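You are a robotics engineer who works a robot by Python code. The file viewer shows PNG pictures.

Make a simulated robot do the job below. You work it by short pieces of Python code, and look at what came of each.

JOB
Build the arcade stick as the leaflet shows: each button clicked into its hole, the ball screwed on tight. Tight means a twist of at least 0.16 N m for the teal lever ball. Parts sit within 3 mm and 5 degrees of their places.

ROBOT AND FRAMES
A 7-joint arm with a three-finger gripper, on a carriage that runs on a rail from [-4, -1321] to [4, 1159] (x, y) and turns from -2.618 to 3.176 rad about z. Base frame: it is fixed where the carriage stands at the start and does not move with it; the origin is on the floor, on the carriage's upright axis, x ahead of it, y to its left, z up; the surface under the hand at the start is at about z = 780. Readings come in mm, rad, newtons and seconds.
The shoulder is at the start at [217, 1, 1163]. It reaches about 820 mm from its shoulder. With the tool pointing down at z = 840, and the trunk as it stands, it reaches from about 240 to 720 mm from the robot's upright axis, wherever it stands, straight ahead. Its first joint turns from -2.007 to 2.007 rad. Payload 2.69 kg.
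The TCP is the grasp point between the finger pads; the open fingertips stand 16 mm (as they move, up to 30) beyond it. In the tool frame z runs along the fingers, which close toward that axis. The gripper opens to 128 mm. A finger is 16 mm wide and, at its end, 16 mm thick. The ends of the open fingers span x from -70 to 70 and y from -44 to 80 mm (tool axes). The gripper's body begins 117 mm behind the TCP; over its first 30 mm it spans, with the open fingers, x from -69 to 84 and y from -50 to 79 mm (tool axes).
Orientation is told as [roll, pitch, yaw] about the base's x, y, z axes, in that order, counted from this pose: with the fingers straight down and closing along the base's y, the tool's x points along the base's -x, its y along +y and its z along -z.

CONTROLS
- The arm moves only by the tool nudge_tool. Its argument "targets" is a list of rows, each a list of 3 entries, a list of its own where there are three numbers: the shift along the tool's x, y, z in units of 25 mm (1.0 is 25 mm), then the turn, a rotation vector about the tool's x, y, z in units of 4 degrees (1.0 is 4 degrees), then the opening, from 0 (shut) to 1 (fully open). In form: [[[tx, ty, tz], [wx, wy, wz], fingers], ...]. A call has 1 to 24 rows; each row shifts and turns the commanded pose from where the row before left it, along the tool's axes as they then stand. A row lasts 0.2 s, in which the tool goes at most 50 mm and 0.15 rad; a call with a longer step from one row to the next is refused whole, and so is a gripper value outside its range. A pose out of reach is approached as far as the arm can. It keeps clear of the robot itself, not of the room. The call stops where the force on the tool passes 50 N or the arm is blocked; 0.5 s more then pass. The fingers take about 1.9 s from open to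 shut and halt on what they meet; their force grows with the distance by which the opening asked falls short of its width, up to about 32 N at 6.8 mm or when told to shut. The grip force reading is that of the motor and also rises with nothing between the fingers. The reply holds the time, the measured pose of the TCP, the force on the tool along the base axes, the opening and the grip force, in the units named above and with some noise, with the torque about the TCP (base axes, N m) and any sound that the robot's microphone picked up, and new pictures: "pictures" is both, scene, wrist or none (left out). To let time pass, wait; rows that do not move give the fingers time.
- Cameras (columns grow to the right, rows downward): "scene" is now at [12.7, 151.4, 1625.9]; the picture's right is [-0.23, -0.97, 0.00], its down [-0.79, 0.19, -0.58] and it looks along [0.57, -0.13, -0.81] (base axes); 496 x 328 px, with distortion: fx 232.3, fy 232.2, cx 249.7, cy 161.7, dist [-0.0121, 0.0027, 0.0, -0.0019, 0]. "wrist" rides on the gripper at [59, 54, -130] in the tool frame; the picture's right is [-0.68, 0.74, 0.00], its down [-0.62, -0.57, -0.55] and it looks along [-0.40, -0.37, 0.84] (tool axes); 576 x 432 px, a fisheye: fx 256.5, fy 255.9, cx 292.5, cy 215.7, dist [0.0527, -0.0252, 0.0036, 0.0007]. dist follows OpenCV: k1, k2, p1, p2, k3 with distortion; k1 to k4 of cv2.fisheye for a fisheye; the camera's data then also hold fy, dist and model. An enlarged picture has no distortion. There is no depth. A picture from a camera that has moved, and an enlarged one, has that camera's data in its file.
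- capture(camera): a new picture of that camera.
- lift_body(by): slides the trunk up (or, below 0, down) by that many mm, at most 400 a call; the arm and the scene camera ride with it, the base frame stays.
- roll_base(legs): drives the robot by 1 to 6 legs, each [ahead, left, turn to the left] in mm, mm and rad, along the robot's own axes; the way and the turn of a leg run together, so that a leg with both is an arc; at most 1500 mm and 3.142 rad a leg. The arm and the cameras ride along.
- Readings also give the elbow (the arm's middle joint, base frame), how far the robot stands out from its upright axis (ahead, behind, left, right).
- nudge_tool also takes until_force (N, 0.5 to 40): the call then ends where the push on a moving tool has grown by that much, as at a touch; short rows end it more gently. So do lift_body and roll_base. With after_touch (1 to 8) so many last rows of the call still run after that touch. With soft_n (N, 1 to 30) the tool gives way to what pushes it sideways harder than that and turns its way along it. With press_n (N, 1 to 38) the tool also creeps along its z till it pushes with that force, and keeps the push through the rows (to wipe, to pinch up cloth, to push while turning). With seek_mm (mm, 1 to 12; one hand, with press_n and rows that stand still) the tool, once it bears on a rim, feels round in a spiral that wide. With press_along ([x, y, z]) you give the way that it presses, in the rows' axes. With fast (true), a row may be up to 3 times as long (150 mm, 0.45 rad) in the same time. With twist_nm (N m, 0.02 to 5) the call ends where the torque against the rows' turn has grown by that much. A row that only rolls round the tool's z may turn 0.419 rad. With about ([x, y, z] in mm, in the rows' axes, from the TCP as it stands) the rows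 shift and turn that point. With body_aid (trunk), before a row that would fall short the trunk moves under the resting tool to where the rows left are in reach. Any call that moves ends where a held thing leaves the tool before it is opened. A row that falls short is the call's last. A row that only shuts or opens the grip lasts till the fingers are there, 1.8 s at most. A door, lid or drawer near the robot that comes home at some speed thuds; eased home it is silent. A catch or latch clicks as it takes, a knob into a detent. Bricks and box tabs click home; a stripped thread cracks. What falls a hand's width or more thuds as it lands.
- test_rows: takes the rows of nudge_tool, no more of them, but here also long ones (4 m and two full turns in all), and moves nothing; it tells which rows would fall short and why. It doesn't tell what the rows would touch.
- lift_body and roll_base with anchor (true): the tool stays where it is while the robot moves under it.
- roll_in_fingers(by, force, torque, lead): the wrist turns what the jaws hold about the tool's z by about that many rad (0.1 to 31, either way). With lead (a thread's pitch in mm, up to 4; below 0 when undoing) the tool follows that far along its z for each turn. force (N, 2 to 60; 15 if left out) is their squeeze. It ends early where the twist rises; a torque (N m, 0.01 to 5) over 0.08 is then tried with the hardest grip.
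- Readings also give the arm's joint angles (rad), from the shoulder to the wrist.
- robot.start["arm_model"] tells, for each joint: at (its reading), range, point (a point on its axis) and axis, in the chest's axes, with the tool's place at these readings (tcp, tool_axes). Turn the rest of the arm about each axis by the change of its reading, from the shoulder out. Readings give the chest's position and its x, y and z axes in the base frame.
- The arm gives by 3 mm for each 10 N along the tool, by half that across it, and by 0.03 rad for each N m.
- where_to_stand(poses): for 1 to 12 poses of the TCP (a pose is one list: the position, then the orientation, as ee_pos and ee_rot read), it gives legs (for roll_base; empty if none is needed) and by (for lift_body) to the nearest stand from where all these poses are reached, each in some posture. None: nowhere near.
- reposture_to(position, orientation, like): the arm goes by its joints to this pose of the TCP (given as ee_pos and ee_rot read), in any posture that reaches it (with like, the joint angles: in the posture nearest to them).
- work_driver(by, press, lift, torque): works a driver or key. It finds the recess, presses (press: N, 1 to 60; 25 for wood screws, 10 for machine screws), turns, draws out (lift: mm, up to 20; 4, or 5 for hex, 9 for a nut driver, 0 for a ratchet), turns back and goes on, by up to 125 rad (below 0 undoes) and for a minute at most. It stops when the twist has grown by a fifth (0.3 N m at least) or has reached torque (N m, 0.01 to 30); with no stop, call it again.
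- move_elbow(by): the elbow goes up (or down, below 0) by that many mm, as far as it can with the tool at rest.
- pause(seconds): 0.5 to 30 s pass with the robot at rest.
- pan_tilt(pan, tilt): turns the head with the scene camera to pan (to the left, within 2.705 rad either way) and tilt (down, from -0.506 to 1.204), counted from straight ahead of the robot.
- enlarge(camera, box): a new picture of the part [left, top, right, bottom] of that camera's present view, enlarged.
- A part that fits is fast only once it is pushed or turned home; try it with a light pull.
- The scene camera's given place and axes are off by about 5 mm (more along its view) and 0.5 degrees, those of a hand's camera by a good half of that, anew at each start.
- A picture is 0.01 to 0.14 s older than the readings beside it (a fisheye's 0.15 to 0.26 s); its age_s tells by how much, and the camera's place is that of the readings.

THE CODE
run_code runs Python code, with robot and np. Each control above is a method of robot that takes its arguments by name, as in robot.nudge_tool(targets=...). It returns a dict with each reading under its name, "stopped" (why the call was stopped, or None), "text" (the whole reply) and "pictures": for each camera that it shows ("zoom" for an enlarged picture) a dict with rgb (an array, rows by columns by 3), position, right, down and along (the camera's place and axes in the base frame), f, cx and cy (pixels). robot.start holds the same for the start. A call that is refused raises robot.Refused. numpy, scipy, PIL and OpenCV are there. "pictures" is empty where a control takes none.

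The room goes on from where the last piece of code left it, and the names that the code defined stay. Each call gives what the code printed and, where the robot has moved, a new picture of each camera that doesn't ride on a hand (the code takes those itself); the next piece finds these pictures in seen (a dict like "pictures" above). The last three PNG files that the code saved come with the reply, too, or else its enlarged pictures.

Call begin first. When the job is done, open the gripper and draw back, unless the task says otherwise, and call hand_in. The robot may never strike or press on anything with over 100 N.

Request:
begin()

```text
The code runs in /workdir/runs/start0.
t: 0.0
ee_pos: [590.0, 24.9, 1057.1]
ee_rot: [0.0, -0.001, -0.001]
ft_force: [-0.1, -0.2, -0.5]
ft_torque: [-0.01, 0.0, 0.0]
finger_gap: 128.1
grip_force: 0.2
joint angles: [-0.007, -0.056, 0.45, 1.655, -0.335, 1.218, -0.272]
elbow: [374.1, 12.9, 1424.2]
trunk travel left (down, up): [-800.0, 190.0]
robot x, y, heading: [-3.2, -1.6, 0.003]
stands out: [672.0, 219.0, 1369.0, 1531.0]
chest position: [-0.6, 0.5, 1183.5]
chest axes: [[1.0, 0.0, 0.0], [0.0, 1.0, 0.0], [0.0, 0.0, 1.0]]
head pan, tilt: [-0.234, 0.951]
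at 0 s; pictures: scene
```

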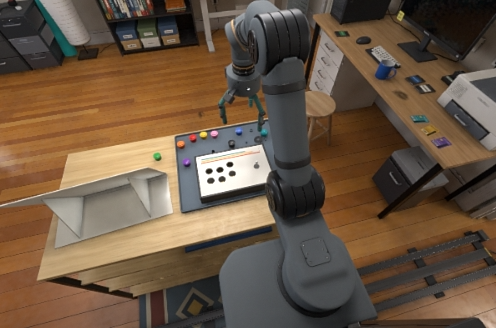

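```python
from PIL import Image
import json
print({k:v for k,v in robot.start.items() if k not in('pictures',)})
def save(p,name,scale=1):
    im=Image.fromarray(p['rgb'])
    if scale!=1: im=im.resize((int(im.width*scale),int(im.height*scale)),Image.LANCZOS)
    im.save(name)
r=robot.capture(camera='wrist'); save(r['pictures']['wrist'],'w.png',2)
print({k:v for k,v in r['pictures']['wrist'].items() if k!='rgb'})
r=robot.enlarge(camera='scene',box=[165,110,285,220]); z=r['pictures']['zoom']; save(z,'z.png')
print(z['rgb'].shape,{k:v for k,v in z.items() if k!='rgb'})
r=robot.enlarge(camera='scene',box=[0,130,190,270]); z=r['pictures']['zoom']; save(z,'z2.png')
```

```text
{'stopped': None, 'text': 't: 0.0\nee_pos: [590.0, 24.9, 1057.1]\nee_rot: [0.0, -0.001, -0.001]\nft_force: [-0.1, -0.2, -0.5]\nft_torque: [-0.01, 0.0, 0.0]\nfinger_gap: 128.1\ngrip_force: 0.2\njoint angles: [-0.007, -0.056, 0.45, 1.655, -0.335, 1.218, -0.272]\nelbow: [374.1, 12.9, 1424.2]\ntrunk travel left (down, up): [-800.0, 190.0]\nrobot x, y, heading: [-3.2, -1.6, 0.003]\nstands out: [672.0, 219.0, 1369.0, 1531.0]\nchest position: [-0.6, 0.5, 1183.5]\nchest axes: [[1.0, 0.0, 0.0], [0.0, 1.0, 0.0], [0.0, 0.0, 1.0]]\nhead pan, tilt: [-0.234, 0.951]', 't': 0.0, 'ee_pos': [590.0, 24.9, 1057.1], 'ee_rot': [0.0, -0.001, -0.001], 'ft_force': [-0.1, -0.2, -0.5], 'ft_torque': [-0.01, 0.0, 0.0], 'finger_gap': 128.1, 'grip_force': 0.2, 'joint angles': [-0.007, -0.056, 0.45, 1.655, -0.335, 1.218, -0.272], 'elbow': [374.1, 12.9, 1424.2], 'trunk travel left (down, up)': [-800.0, 190.0], 'robot x, y, heading': [-3.2, -1.6, 0.003], 'stands out': [672.0, 219.0, 1369.0, 1531.0], 'chest position': [-0.6, 0.5, 1183.5], 'chest axes': [[1.0, 0.0, 0.0], [0.0, 1.0, 0.0], [0.0, 0.0, 1.0]], 'head pan, tilt': [-0.234, 0.951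], 'arm_model': {'at': [-0.00768, -0.05498, 0.45012, 1.65492, -0.33563, 1.21807, -0.27297], 'range': [[-1.95477, 1.95477], [-2.35619, 2.35619], [-0.31416, 2.70526], [0.03491, 2.56563], [-2.86234, 2.86234], [-2.86234, 2.86234], [-3.00197, 3.00197]], 'point': [[60.0, 0.0, -100.0], [217.0, 1.2, -20.0], [217.0, 1.2, 0.0], [373.3, 11.0, 243.3], [455.2, 16.1, 235.6], [591.3, 24.7, 154.9], [591.3, 24.7, 84.9]], 'axis': [[0.0, 0.0, -1.0], [0.0, 0.0, -1.0], [-0.0626, 0.998, 0.0], [-0.0626, 0.998, 0.0], [0.859, 0.0539, -0.5092], [0.2335, 0.8339, -0.5002], [0.0, 0.0, -1.0]], 'slides': [False, False, False, False, False, False, False], 'tcp': [591.3, 24.7, -125.1], 'tool_axes': [[-1.0, 0.0, 0.0], [0.0, 1.0, 0.0], [0.0, 0.0, -1.0]]}}
{'position': array([ 531.8,   78.8, 1189.6]), 'right': array([ 6.763e-01,  7.367e-01, -1.000e-04]), 'down': array([ 0.6162, -0.5657,  0.548 ]), 'along': array([ 0.4037, -0.3706, -0.8365]), 'f': 256.5, 'cx': 292.5, 'cy': 215.7, 'fy': 255.9, 'dist': array([ 0.0527, -0.0252,  0.0036,  0.0007]), 'model': 'fisheye', 'age_s': 0.257}
(324, 496, 3) {'position': array([  12.7,  151.4, 1625.9]), 'right': array([-0.2316, -0.9728,  0.    ]), 'down': array([-0.7915,  0.1884, -0.5814]), 'along': array([ 0.5656, -0.1347, -0.8136]), 'f': 683.5, 'cx': 320.4, 'cy': 152.4, 'age_s': 0.035}
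at 0 s; pictures: w.png, z.png, z2.png
```

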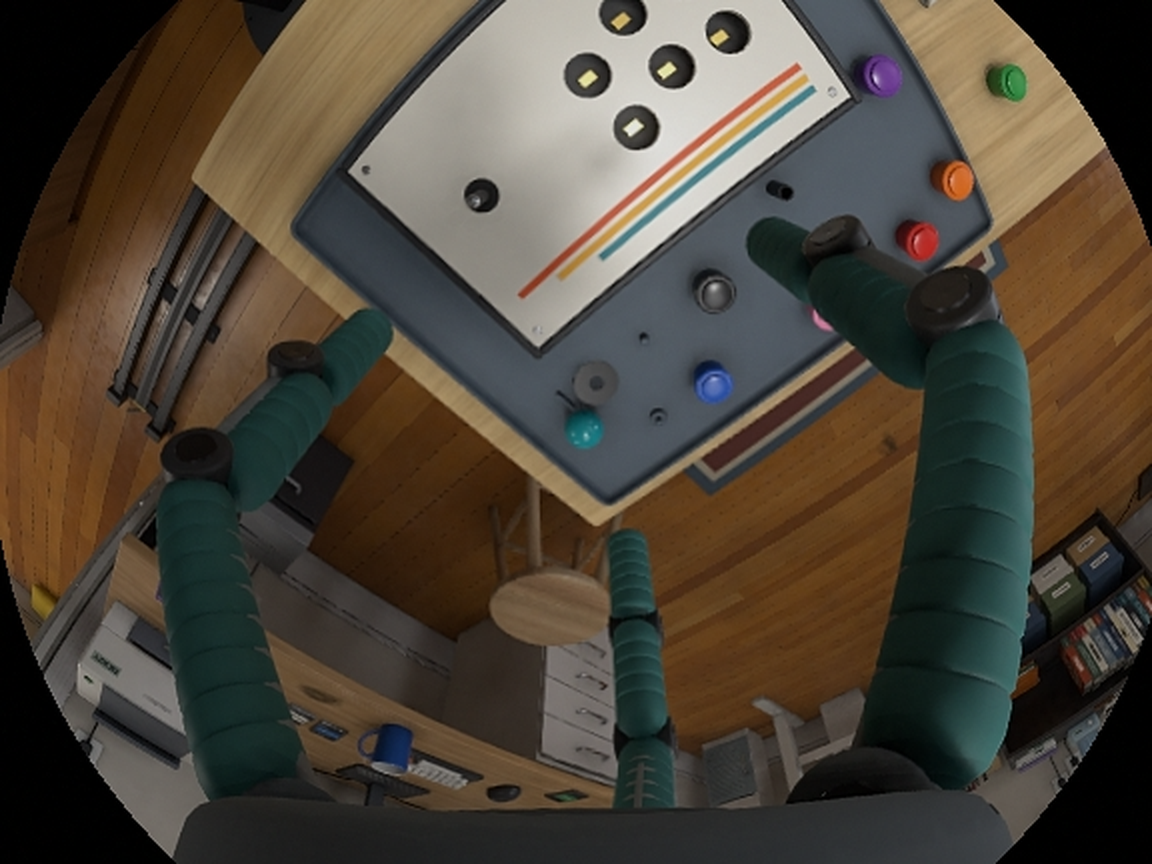

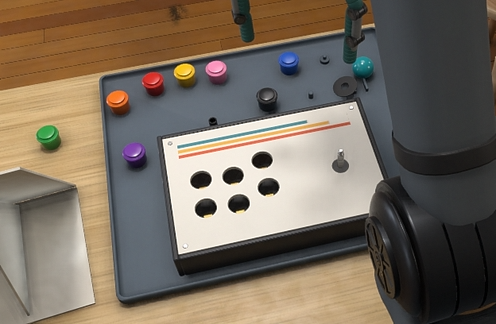

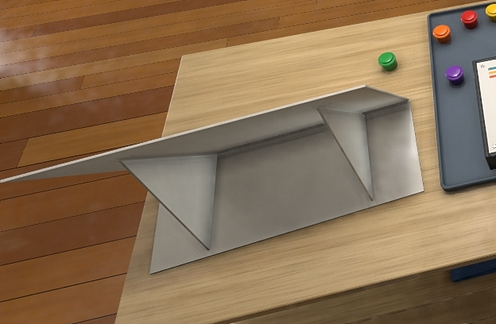

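```python
import cv2, time
from scipy.spatial.transform import Rotation as Rot
R0=np.diag([-1.,1,-1])
def rpy2R(r): return Rot.from_euler('xyz',r).as_matrix()@R0
def R2rpy(R): return Rot.from_matrix(R@R0.T).as_euler('xyz')
def ray(p,u,v):
    if p.get('model')=='fisheye':
        K=np.array([[p['f'],0,p['cx']],[0,p['fy'],p['cy']],[0,0,1.]])
        xd=np.array([(u-p['cx'])/p['f'],(v-p['cy'])/p['fy']]); thd=np.linalg.norm(xd); th=thd; k=p['dist']
        for _ in range(20):
            f=th*(1+k[0]*th**2+k[1]*th**4+k[2]*th**6+k[3]*th**8)-thd
            df=1+3*k[0]*th**2+5*k[1]*th**4+7*k[2]*th**6+9*k[3]*th**8
            th-=f/df
        d=np.array([*(xd/max(thd,1e-9)*np.sin(th)),np.cos(th)])
    elif 'dist' in p:
        K=np.array([[p['f'],0,p['cx']],[0,p['fy'],p['cy']],[0,0,1.]])
        x=cv2.undistortPoints(np.array([[[u,v]]],float),K,np.array(p['dist']))[0,0]; d=np.array([*x,1])
    else: d=np.array([(u-p['cx'])/p['f'],(v-p['cy'])/p['f'],1])
    d=d[0]*np.array(p['right'])+d[1]*np.array(p['down'])+d[2]*np.array(p['along'])
    return d/np.linalg.norm(d)
def hit(p,u,v,z):
    d=ray(p,u,v); o=np.array(p['position']); return o+d*(z-o[2])/d[2]
def proj(p,X):
    X=np.atleast_2d(X)-np.array(p['position']); c=np.stack([X@p['right'],X@p['down'],X@p['along']],1)
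    if p.get('model')=='fisheye':
        rr=np.hypot(c[:,0],c[:,1]); th=np.arctan2(rr,c[:,2]); k=p['dist']
        thd=th*(1+k[0]*th**2+k[1]*th**4+k[2]*th**6+k[3]*th**8)
        return np.stack([p['cx']+p['f']*thd*c[:,0]/np.maximum(rr,1e-9),p['cy']+p['fy']*thd*c[:,1]/np.maximum(rr,1e-9)],1)
    elif 'dist' in p:
        K=np.array([[p['f'],0,p['cx']],[0,p['fy'],p['cy']],[0,0,1.]])
        return cv2.projectPoints(c,np.zeros(3),np.zeros(3),K,np.array(p['dist']))[0][:,0]
    return np.stack([p['cx']+p['f']*c[:,0]/c[:,2],p['cy']+p['f']*c[:,1]/c[:,2]],1)
def tri(obs):
    A=np.zeros((3,3));b=np.zeros(3)
    for p,u,v in obs:
        d=ray(p,u,v);M=np.eye(3)-np.outer(d,d);A+=M;b+=M@np.array(p['position'])
    X=np.linalg.solve(A,b)
    return X,[round(float(np.linalg.norm(np.cross(ray(p,u,v),X-np.array(p['position'])))),2) for p,u,v in obs]
np.set_printoptions(precision=2,suppress=True,linewidth=160)
S0=robot.capture(camera='scene')['pictures']['scene']
W0=robot.capture(camera='wrist')['pictures']['wrist']
for n,(u,v) in dict(baseNL=(56,247),baseNR=(172,212),baseFR=(167,174),tableFL=(68,154),tableNL=(38,280),trayNL=(181,213),trayFL=(176,136),green=(157,157)).items(): print(n,hit(S0,u,v,780))
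print(hit(S0,148,168,950),hit(S0,148,168,1000))
print('shaft',tri([(z,0,0),(W0,240,100)]) if 0 else '')
for n,(u,v) in dict(tablecorner=(598,524),tc2=(194,180),ball=(584,430),blue=(713,383),black=(714,291),red=(917,240),orange=(953,180),purple=(880,76),green=(1006,82)).items(): print(n,hit(W0,u/2,v/2,790))
```

```text
baseNL [396.95 767.22 780.  ]
baseNR [437.16 359.73 780.  ]
baseFR [619.85 373.22 780.  ]
tableFL [836.44 813.23 780.  ]
tableNL [295.48 799.86 780.  ]
trayNL [424.93 326.06 780.  ]
trayFL [833.1  324.03 780.  ]
green [723.76 414.64 780.  ]
[538.73 392.78 950.  ] [ 499.82  374.92 1000.  ]
shaft 
tablecorner [ 821.32 -168.14  790.  ]
tc2 [ 300.52 -171.79  790.  ]
ball [722.87 -97.87 790.  ]
blue [763.83  21.11 790.  ]
black [694.68  72.3  790.  ]
red [772.66 247.19 790.  ]
orange [747.66 307.38 790.  ]
purple [636.32 292.55 790.  ]
green [704.25 411.81 790.  ]
at 0 s; pictures: none, as the robot has not moved
```

```python
state={'last':robot.start,'g':1.0}
def upd(r):
    state['last']=r; return r
def pose():
    r=state['last']; return np.array(r['ee_pos'],float),rpy2R(r['ee_rot'])
def brief(r):
    print('pos',r['ee_pos'],'rot',r['ee_rot'],'F',r['ft_force'],'T',r['ft_torque'],'gap',r['finger_gap'],'grip',r['grip_force'],'stop',r['stopped'], *[f'{k}: {v}' for k,v in r.items() if 'sound' in k or 'heard' in k])
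def rows_to(p,R,g=None,step=30,ang=0.12,p0=None,Ra=None):
    if p0 is None: p0,Ra=pose()
    if g is None: g=state['g']
    p=np.array(p,float); rv=Rot.from_matrix(Ra.T@R).as_rotvec()
    n=int(max(1,np.ceil(np.linalg.norm(p-p0)/step),np.ceil(np.linalg.norm(rv)/ang)))
    rows=[];Rc=Ra.copy()
    for i in range(n):
        rows.append([list(Rc.T@(p-p0)/n/25),list(rv/n/np.radians(4)),float(g)])
        Rc=Rc@Rot.from_rotvec(rv/n).as_matrix()
    return rows
def nudge(rows,**k):
    r=upd(robot.nudge_tool(targets=rows,**k)); state['g']=rows[-1][2]; return r
def goto(p,R=None,g=None,step=30,ang=0.12,fix=0,quiet=False,**k):
    if R is None: R=pose()[1]
    elif np.ndim(R)==1: R=rpy2R(R)
    rows=rows_to(p,R,g,step,ang)
    for i in range(0,len(rows),24):
        r=nudge(rows[i:i+24],**k)
        if r['stopped']: print('STOPPED',r['text']); return r
    for _ in range(fix):
        r=nudge(rows_to(p,R,g,step,ang),**k)
        if r['stopped']: print('STOPPED',r['text']); return r
    if not quiet: brief(r)
    return r
def cap(c='wrist'): return robot.capture(camera=c)['pictures'][c]
def zoom(box,c='wrist'): return robot.enlarge(camera=c,box=[int(b) for b in box])['pictures']['zoom']
r=upd(robot.lift_body(by=150)); print(r['text'])
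r=upd(robot.pan_tilt(pan=0.5,tilt=0.95)); S1=r['pictures']['scene']; save(S1,'s1.png',2); save(S0,'s0.png',2)
```

```text
t: 2.4
ee_pos: [591.8, 24.4, 1206.4]
ee_rot: [0.0, -0.001, -0.001]
ft_force: [-0.7, 0.9, -0.5]
ft_torque: [0.02, -0.03, -0.02]
finger_gap: 128.1
grip_force: 0.1
joint angles: [-0.009, -0.054, 0.45, 1.653, -0.337, 1.222, -0.274]
elbow: [374.9, 11.7, 1576.0]
trunk travel left (down, up): [-950.0, 40.0]
robot x, y, heading: [-3.2, -1.6, 0.003]
stands out: [672.0, 218.0, 1369.0, 1531.0]
chest position: [-0.8, -0.8, 1330.8]
chest axes: [[1.0, 0.0, -0.0001], [0.0, 1.0, -0.0001], [0.0001, 0.0001, 1.0]]
head pan, tilt: [-0.234, 0.951]
at 4 s; pictures: scene, s1.png, s0.png
```

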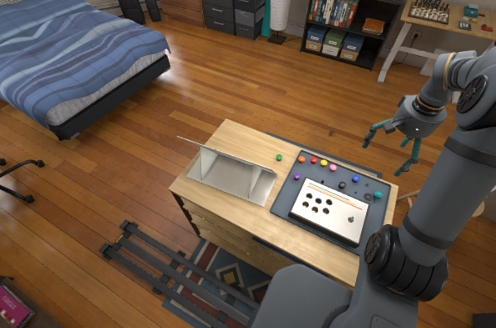

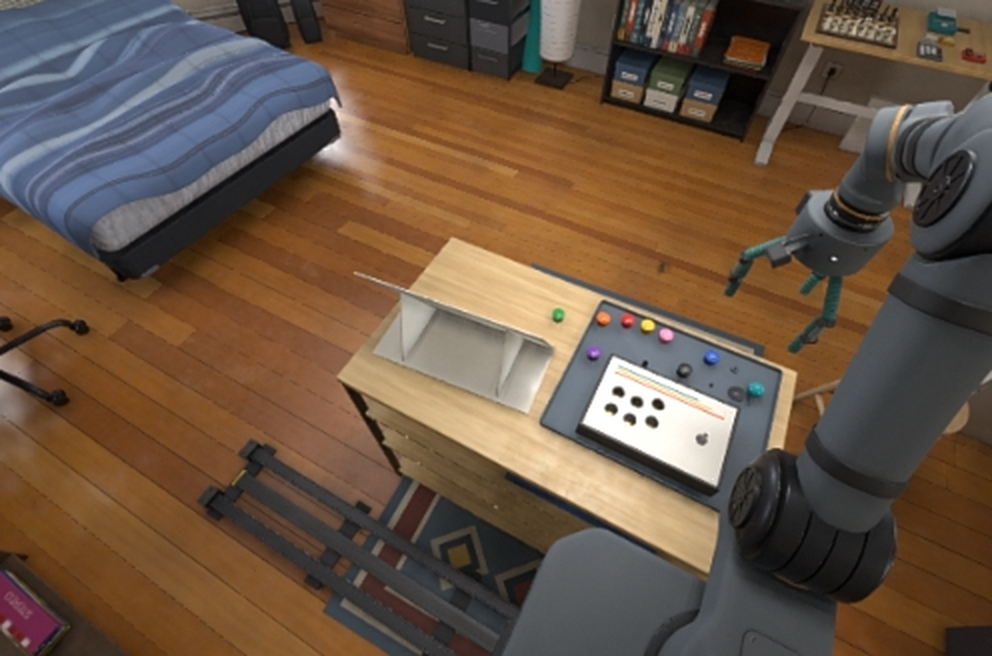

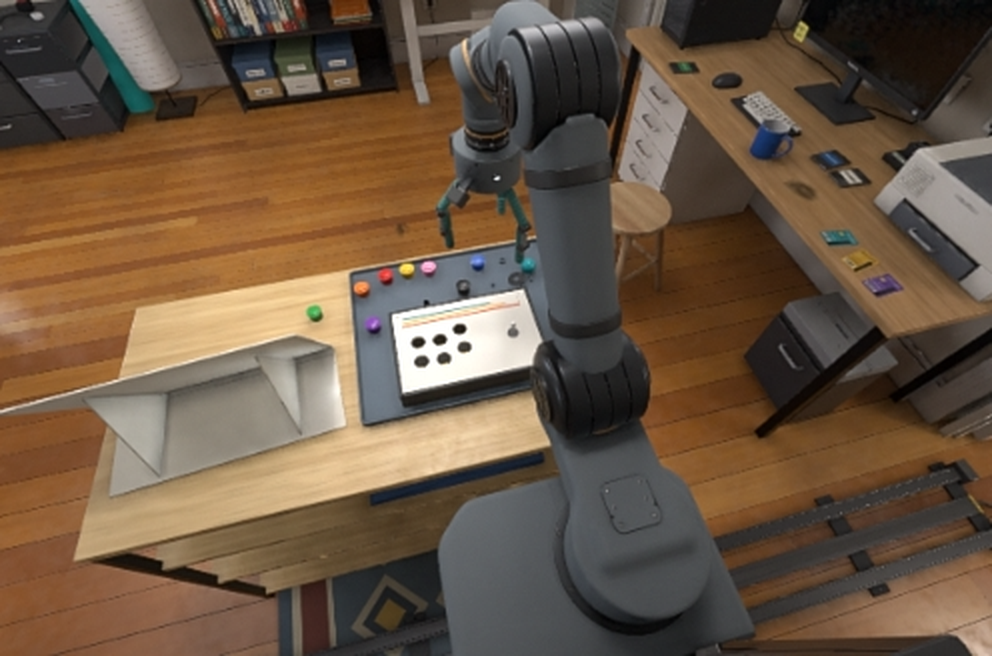

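```python
print(tri([(S0,297/2,336/2),(S1,538/2,338/2)]))
print(tri([(S0,-4,208.5),(S1,354/2,272/2)]))
print(robot.where_to_stand(poses=[[760,570,1130,0,0,-2.3]]))
print(robot.where_to_stand(poses=[[760,570,1130,0,0.5,-1.57]]))
```

```text
(array([524.09, 389.42, 963.38]), [4.71, 4.71])
(array([500.35, 872.11, 934.64]), [1.4, 1.4])
{'stopped': None, 'text': 'legs: None\nby: None', 'legs': None, 'by': None, 'pictures': {}}
{'stopped': None, 'text': 'legs: None\nby: None', 'legs': None, 'by': None, 'pictures': {}}
at 4 s; pictures: scene
```

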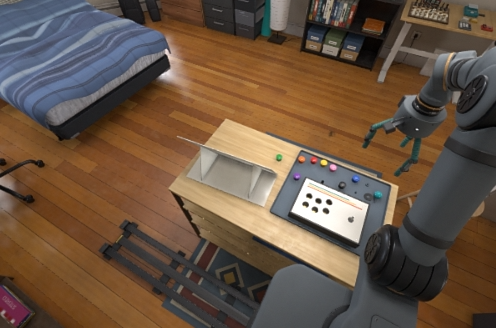

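```python
r=upd(robot.roll_base(legs=[[0,560,0]])); print(r['text'])
for yaw in (-2.3,-1.8,2.6):
    rows=rows_to([700,590,1206],rpy2R([0,0,yaw]),step=400,ang=0.4)
    print(yaw,robot.test_rows(targets=rows)['text'])
```

```text
t: 7.5
ee_pos: [594.2, 578.7, 1207.6]
ee_rot: [0.0, 0.0, -0.006]
ft_force: [0.0, 0.7, 0.7]
ft_torque: [-0.03, -0.04, -0.03]
finger_gap: 128.1
grip_force: 0.0
joint angles: [-0.009, -0.054, 0.449, 1.651, -0.339, 1.225, -0.276]
elbow: [376.4, 567.9, 1575.1]
trunk travel left (down, up): [-949.0, 41.0]
robot x, y, heading: [-0.3, 558.0, -0.001]
stands out: [672.0, 219.0, 812.0, 2088.0]
chest position: [1.8, 557.9, 1331.1]
chest axes: [[1.0, -0.0046, 0.0], [0.0046, 1.0, -0.0005], [0.0, 0.0005, 1.0]]
head pan, tilt: [0.499, 0.951]
-2.3 every row is in reach
-1.8 every row is in reach
2.6 every row is in reach
at 7 s; pictures: scene
```

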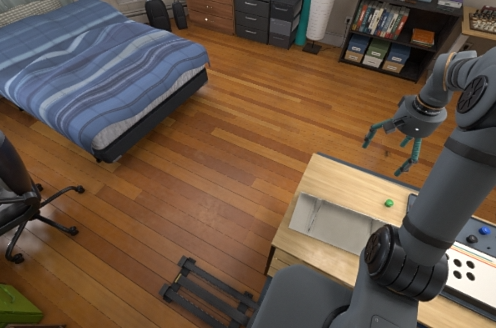

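```python
goto([705,610,1206],[0,0,-2.3])
r=upd(robot.lift_body(by=-130)); brief(r)
W=cap(); save(W,'w.png',2); print(W['position'])
```

```text
pos [705.0, 611.0, 1206.0] rot [-0.002, 0.0, -2.303] F [0.4, 0.3, 0.6] T [0.04, 0.02, 0.01] gap 128.1 grip 0.0 stop None
pos [704.7, 612.1, 1077.5] rot [0.001, 0.003, -2.301] F [0.9, 0.1, -0.4] T [-0.03, -0.01, 0.0] gap 128.1 grip 0.0 stop None
[ 784.5  618.  1207.5]
at 14 s; pictures: scene, w.png
```

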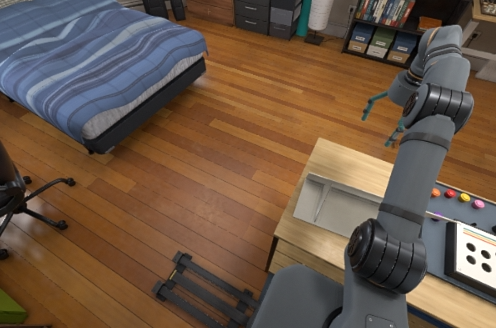

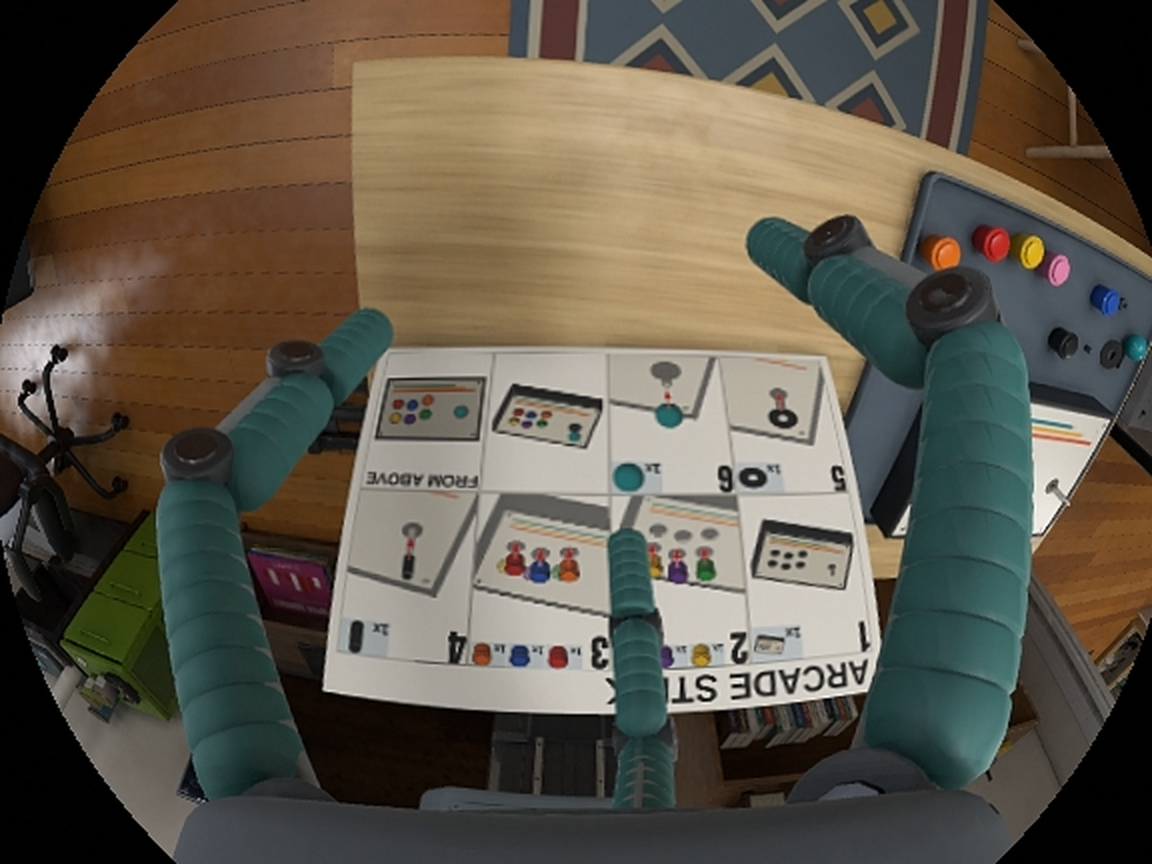

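```python
def saveR(p,name,scale=2):
    im=Image.fromarray(p['rgb']).rotate(180); im=im.resize((int(im.width*scale),int(im.height*scale)),Image.LANCZOS); im.save(name)
saveR(zoom([175,170,310,255]),'a.png'); saveR(zoom([295,170,435,255]),'b.png'); saveR(zoom([160,235,310,345]),'c.png')
```

```text
at 14 s; pictures: a.png, b.png, c.png
```

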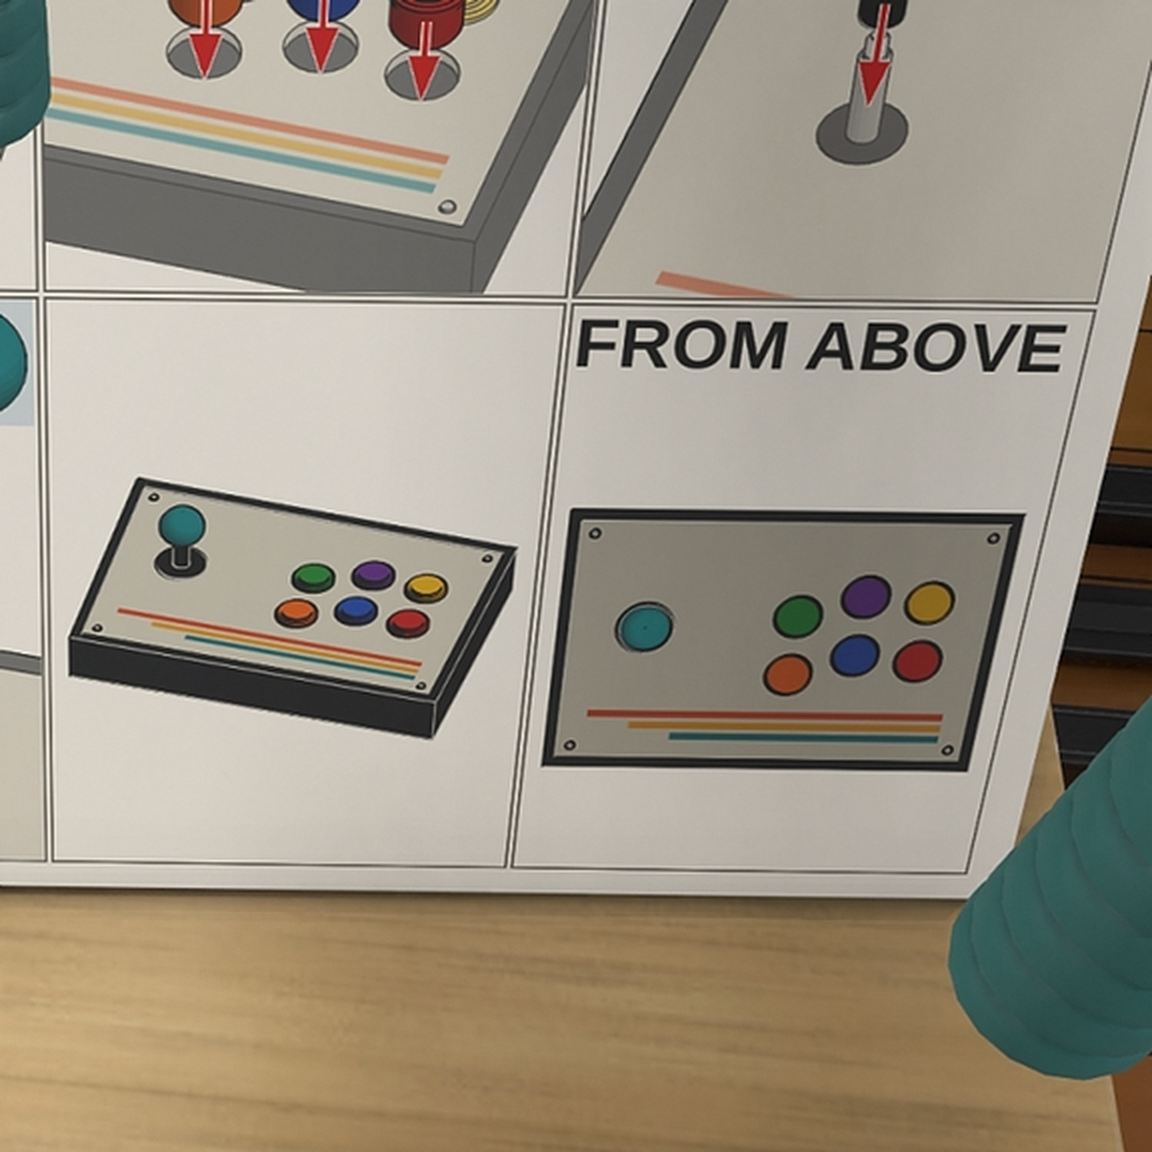

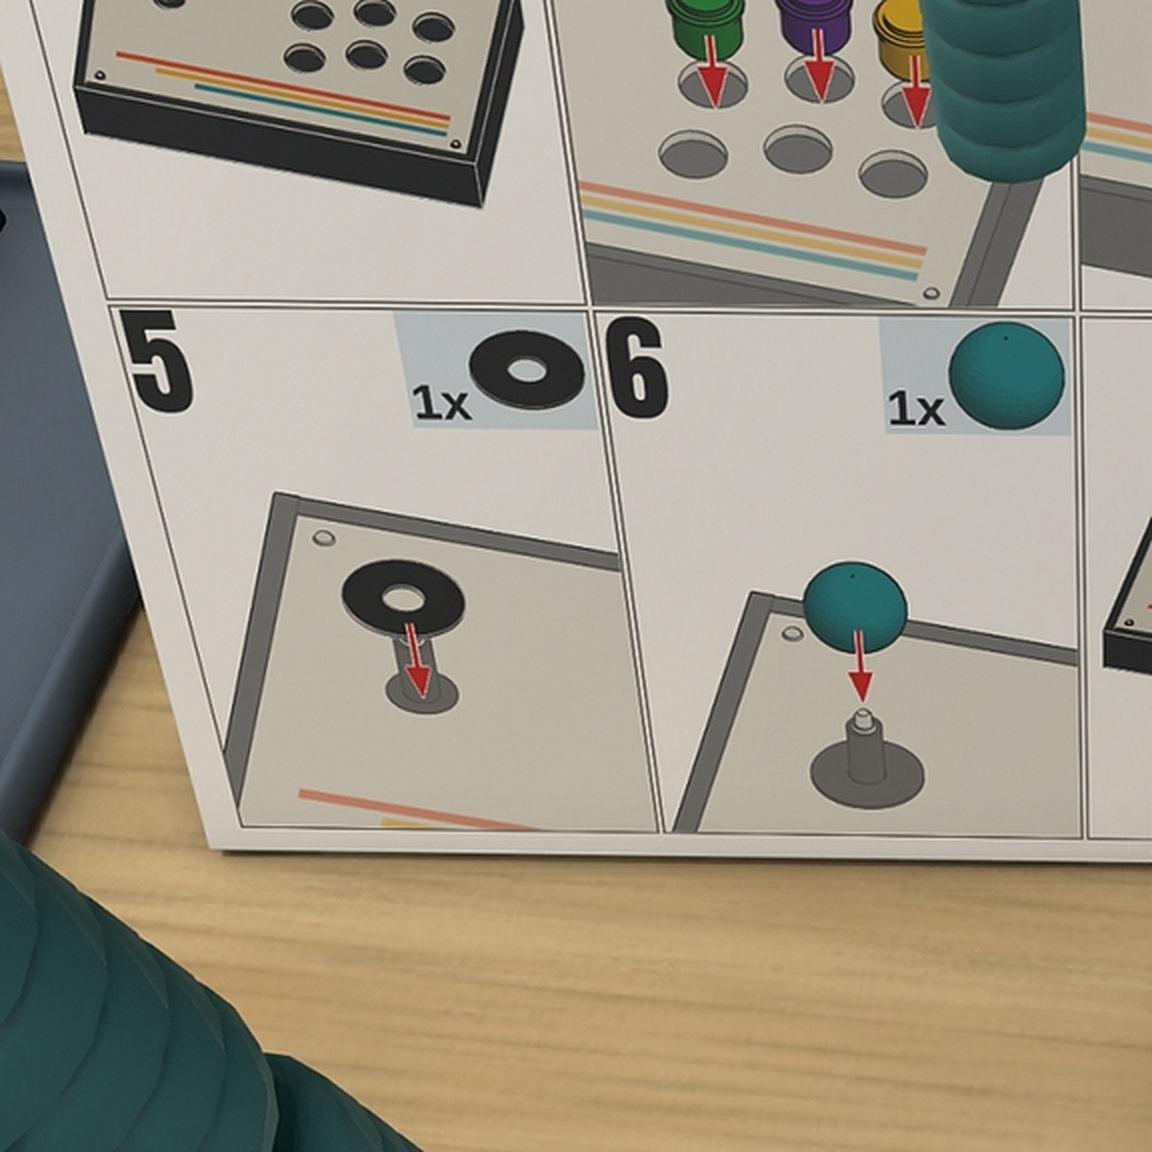

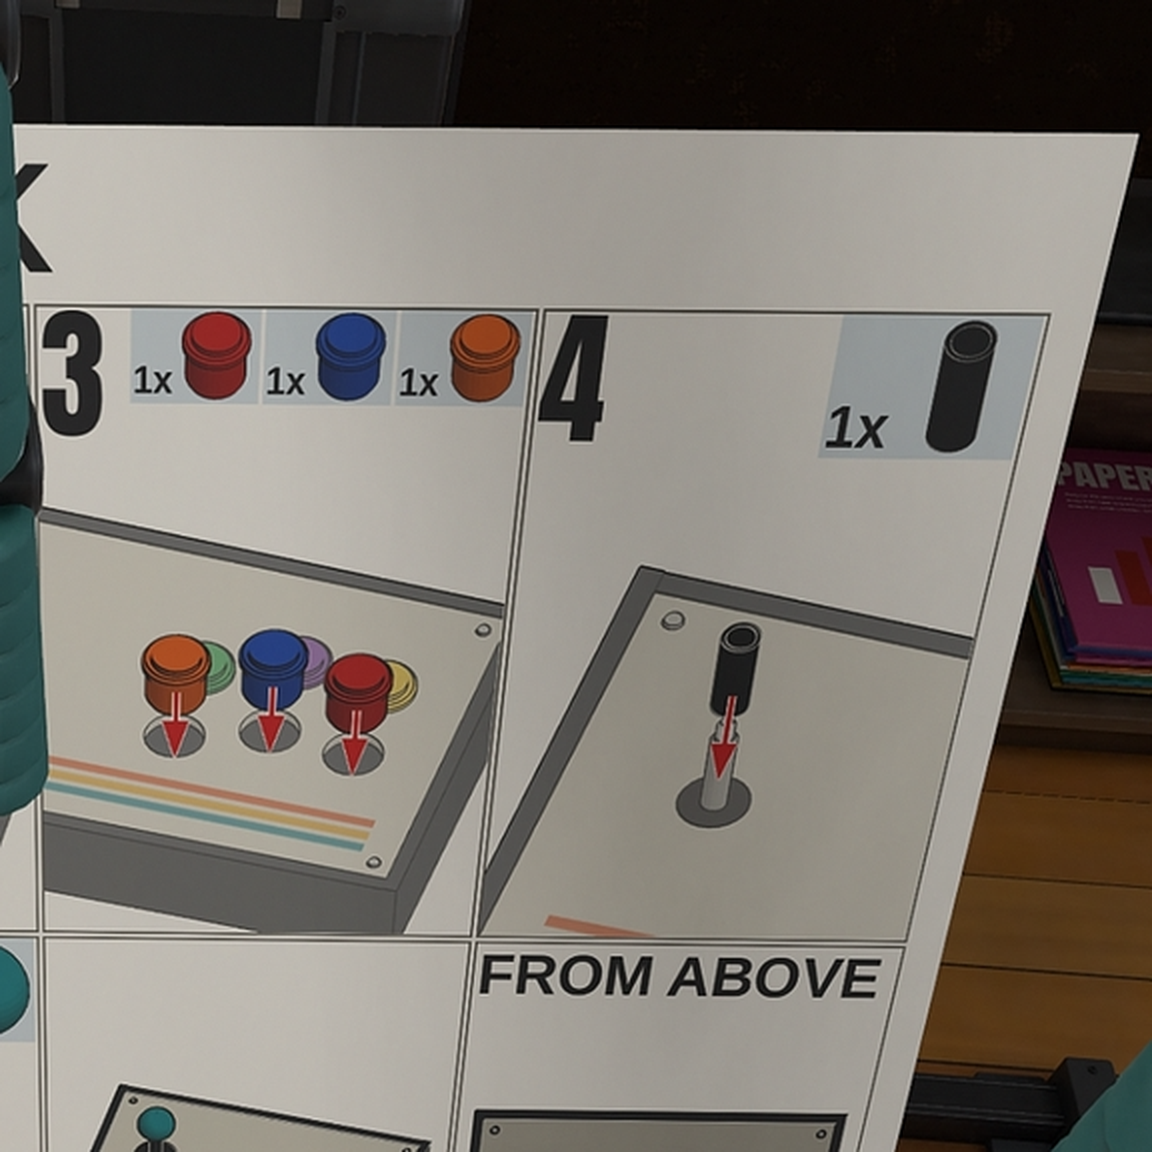

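```python
goto([705,520,1077],[0,0,-2.3])
W=cap(); save(W,'w.png',2)
saveR(zoom([230,240,390,360]),'a.png')
```

```text
pos [706.4, 517.3, 1074.1] rot [-0.003, 0.001, -2.299] F [-0.4, 0.2, -0.7] T [-0.04, 0.0, 0.01] gap 128.1 grip 0.2 stop None
at 15 s; pictures: scene, w.png, a.png
```

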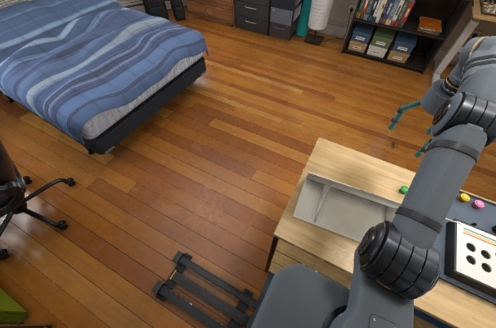

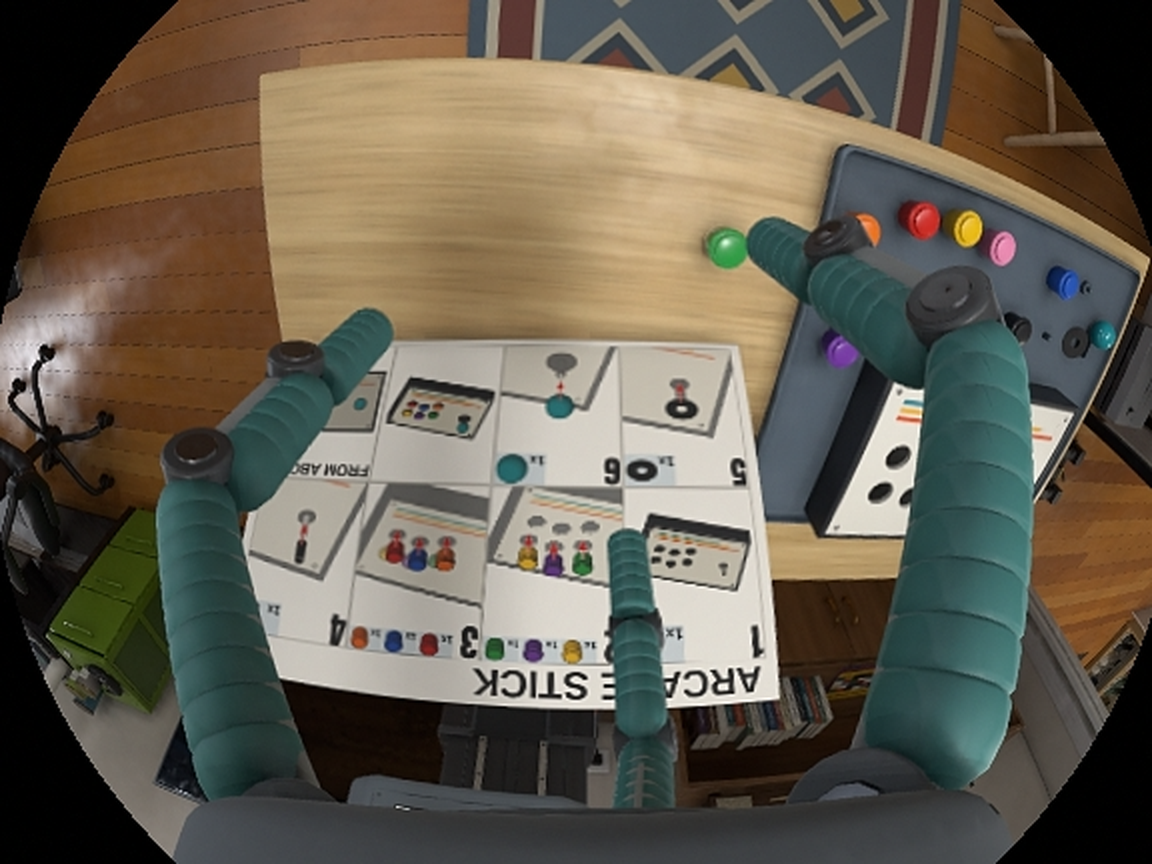

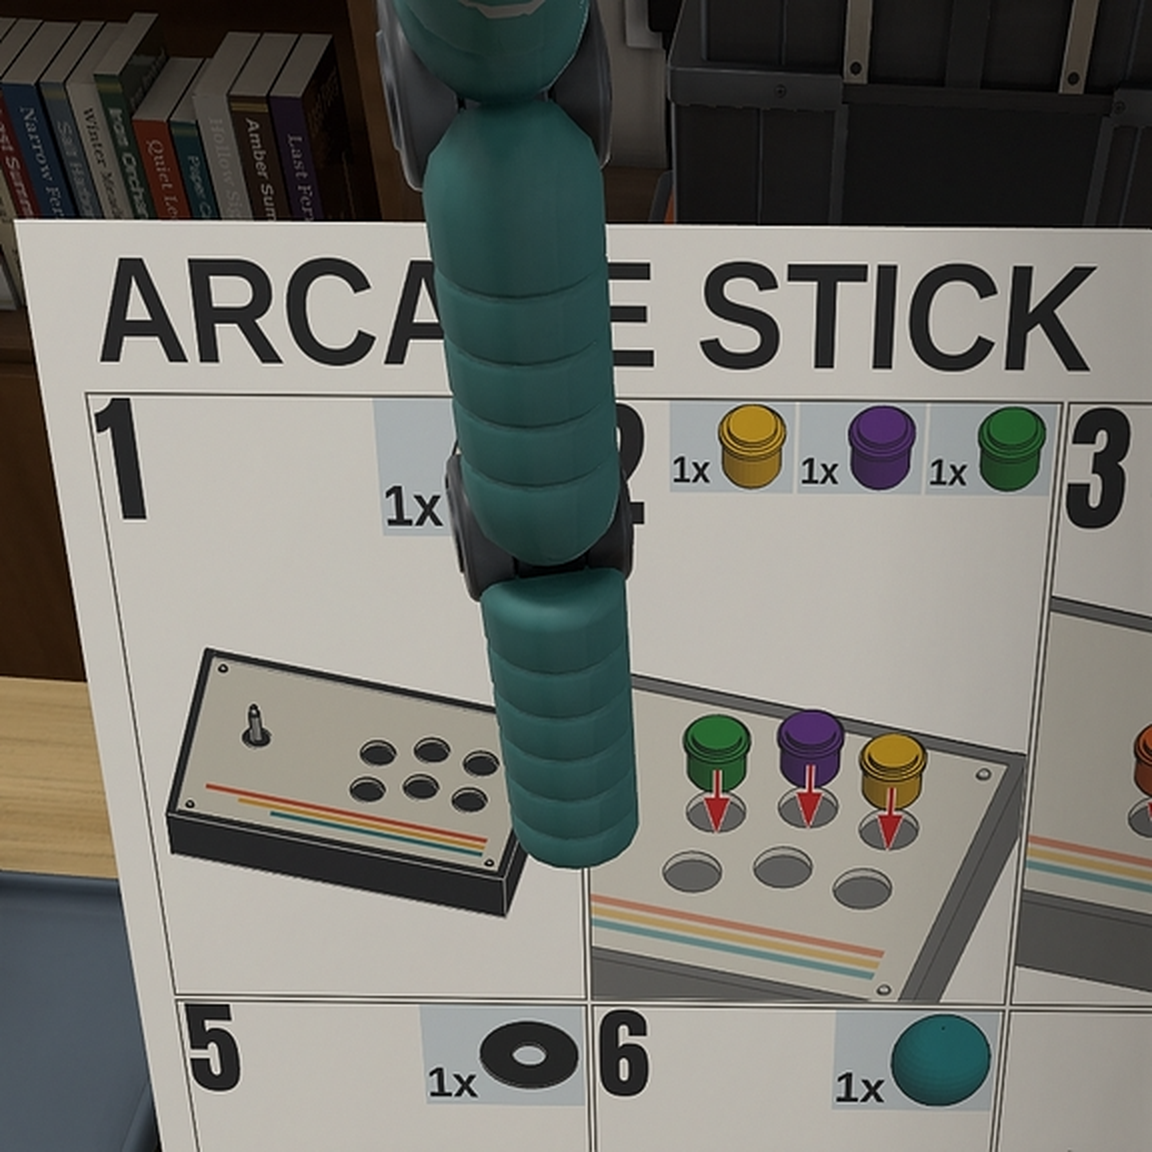

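```python
r=upd(robot.roll_base(legs=[[0,-440,0]])); brief(r)
goto([620,120,1000],[0,0,-2.3+0.0])
r=upd(robot.lift_body(by=-100)); print(r['text'])
r=upd(robot.pan_tilt(pan=-0.1,tilt=0.95))
W=cap(); save(W,'w.png',2)
```

```text
pos [705.9, 76.8, 1073.4] rot [-0.004, 0.004, -2.293] F [-1.4, -0.5, 0.2] T [0.04, 0.01, 0.0] gap 128.1 grip 0.1 stop None
pos [618.2, 122.6, 1002.2] rot [0.0, -0.002, -2.302] F [-0.2, 0.5, 0.3] T [-0.02, 0.0, 0.02] gap 128.1 grip 0.0 stop None
t: 21.1
ee_pos: [618.3, 121.8, 903.4]
ee_rot: [-0.002, -0.004, -2.302]
ft_force: [-1.1, 0.8, -0.3]
ft_torque: [-0.04, 0.04, 0.0]
finger_gap: 128.1
grip_force: 0.1
joint angles: [-0.469, 0.621, 0.726, 1.492, -0.295, 1.084, 1.861]
elbow: [415.3, 154.2, 1295.6]
trunk travel left (down, up): [-719.0, 271.0]
robot x, y, heading: [-2.9, 115.6, 0.01]
stands out: [722.0, 219.0, 1254.0, 1647.0]
chest position: [1.0, 115.9, 1103.7]
chest axes: [[1.0, 0.0014, 0.0003], [-0.0014, 1.0, 0.0001], [-0.0003, -0.0001, 1.0]]
head pan, tilt: [0.499, 0.951]
at 23 s; pictures: scene, w.png
```

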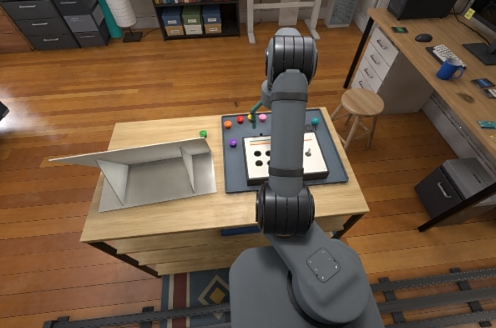

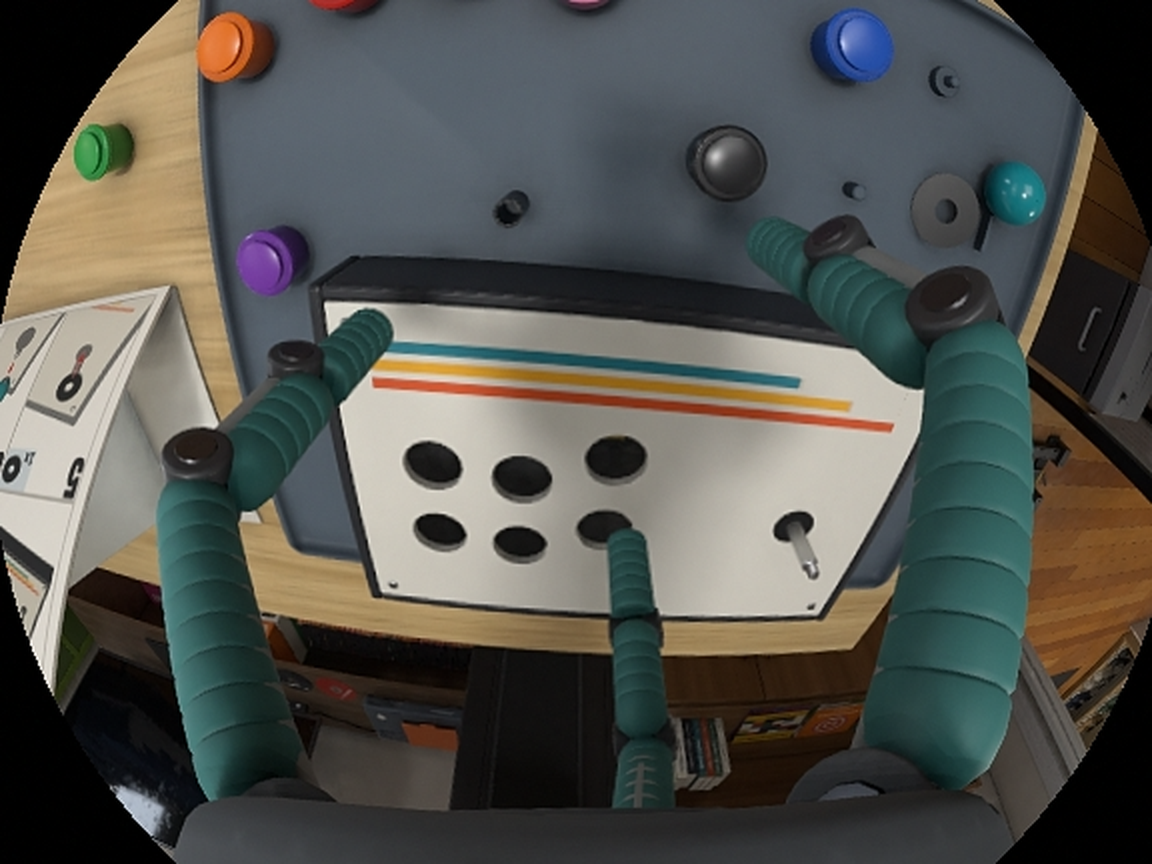

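```python
save(zoom([410,20,530,140]),'a.png',2); save(zoom([230,80,280,130]),'b.png',1.5); save(zoom([370,240,430,300]),'c.png',1.5)
```

```text
at 23 s; pictures: a.png, b.png, c.png
```

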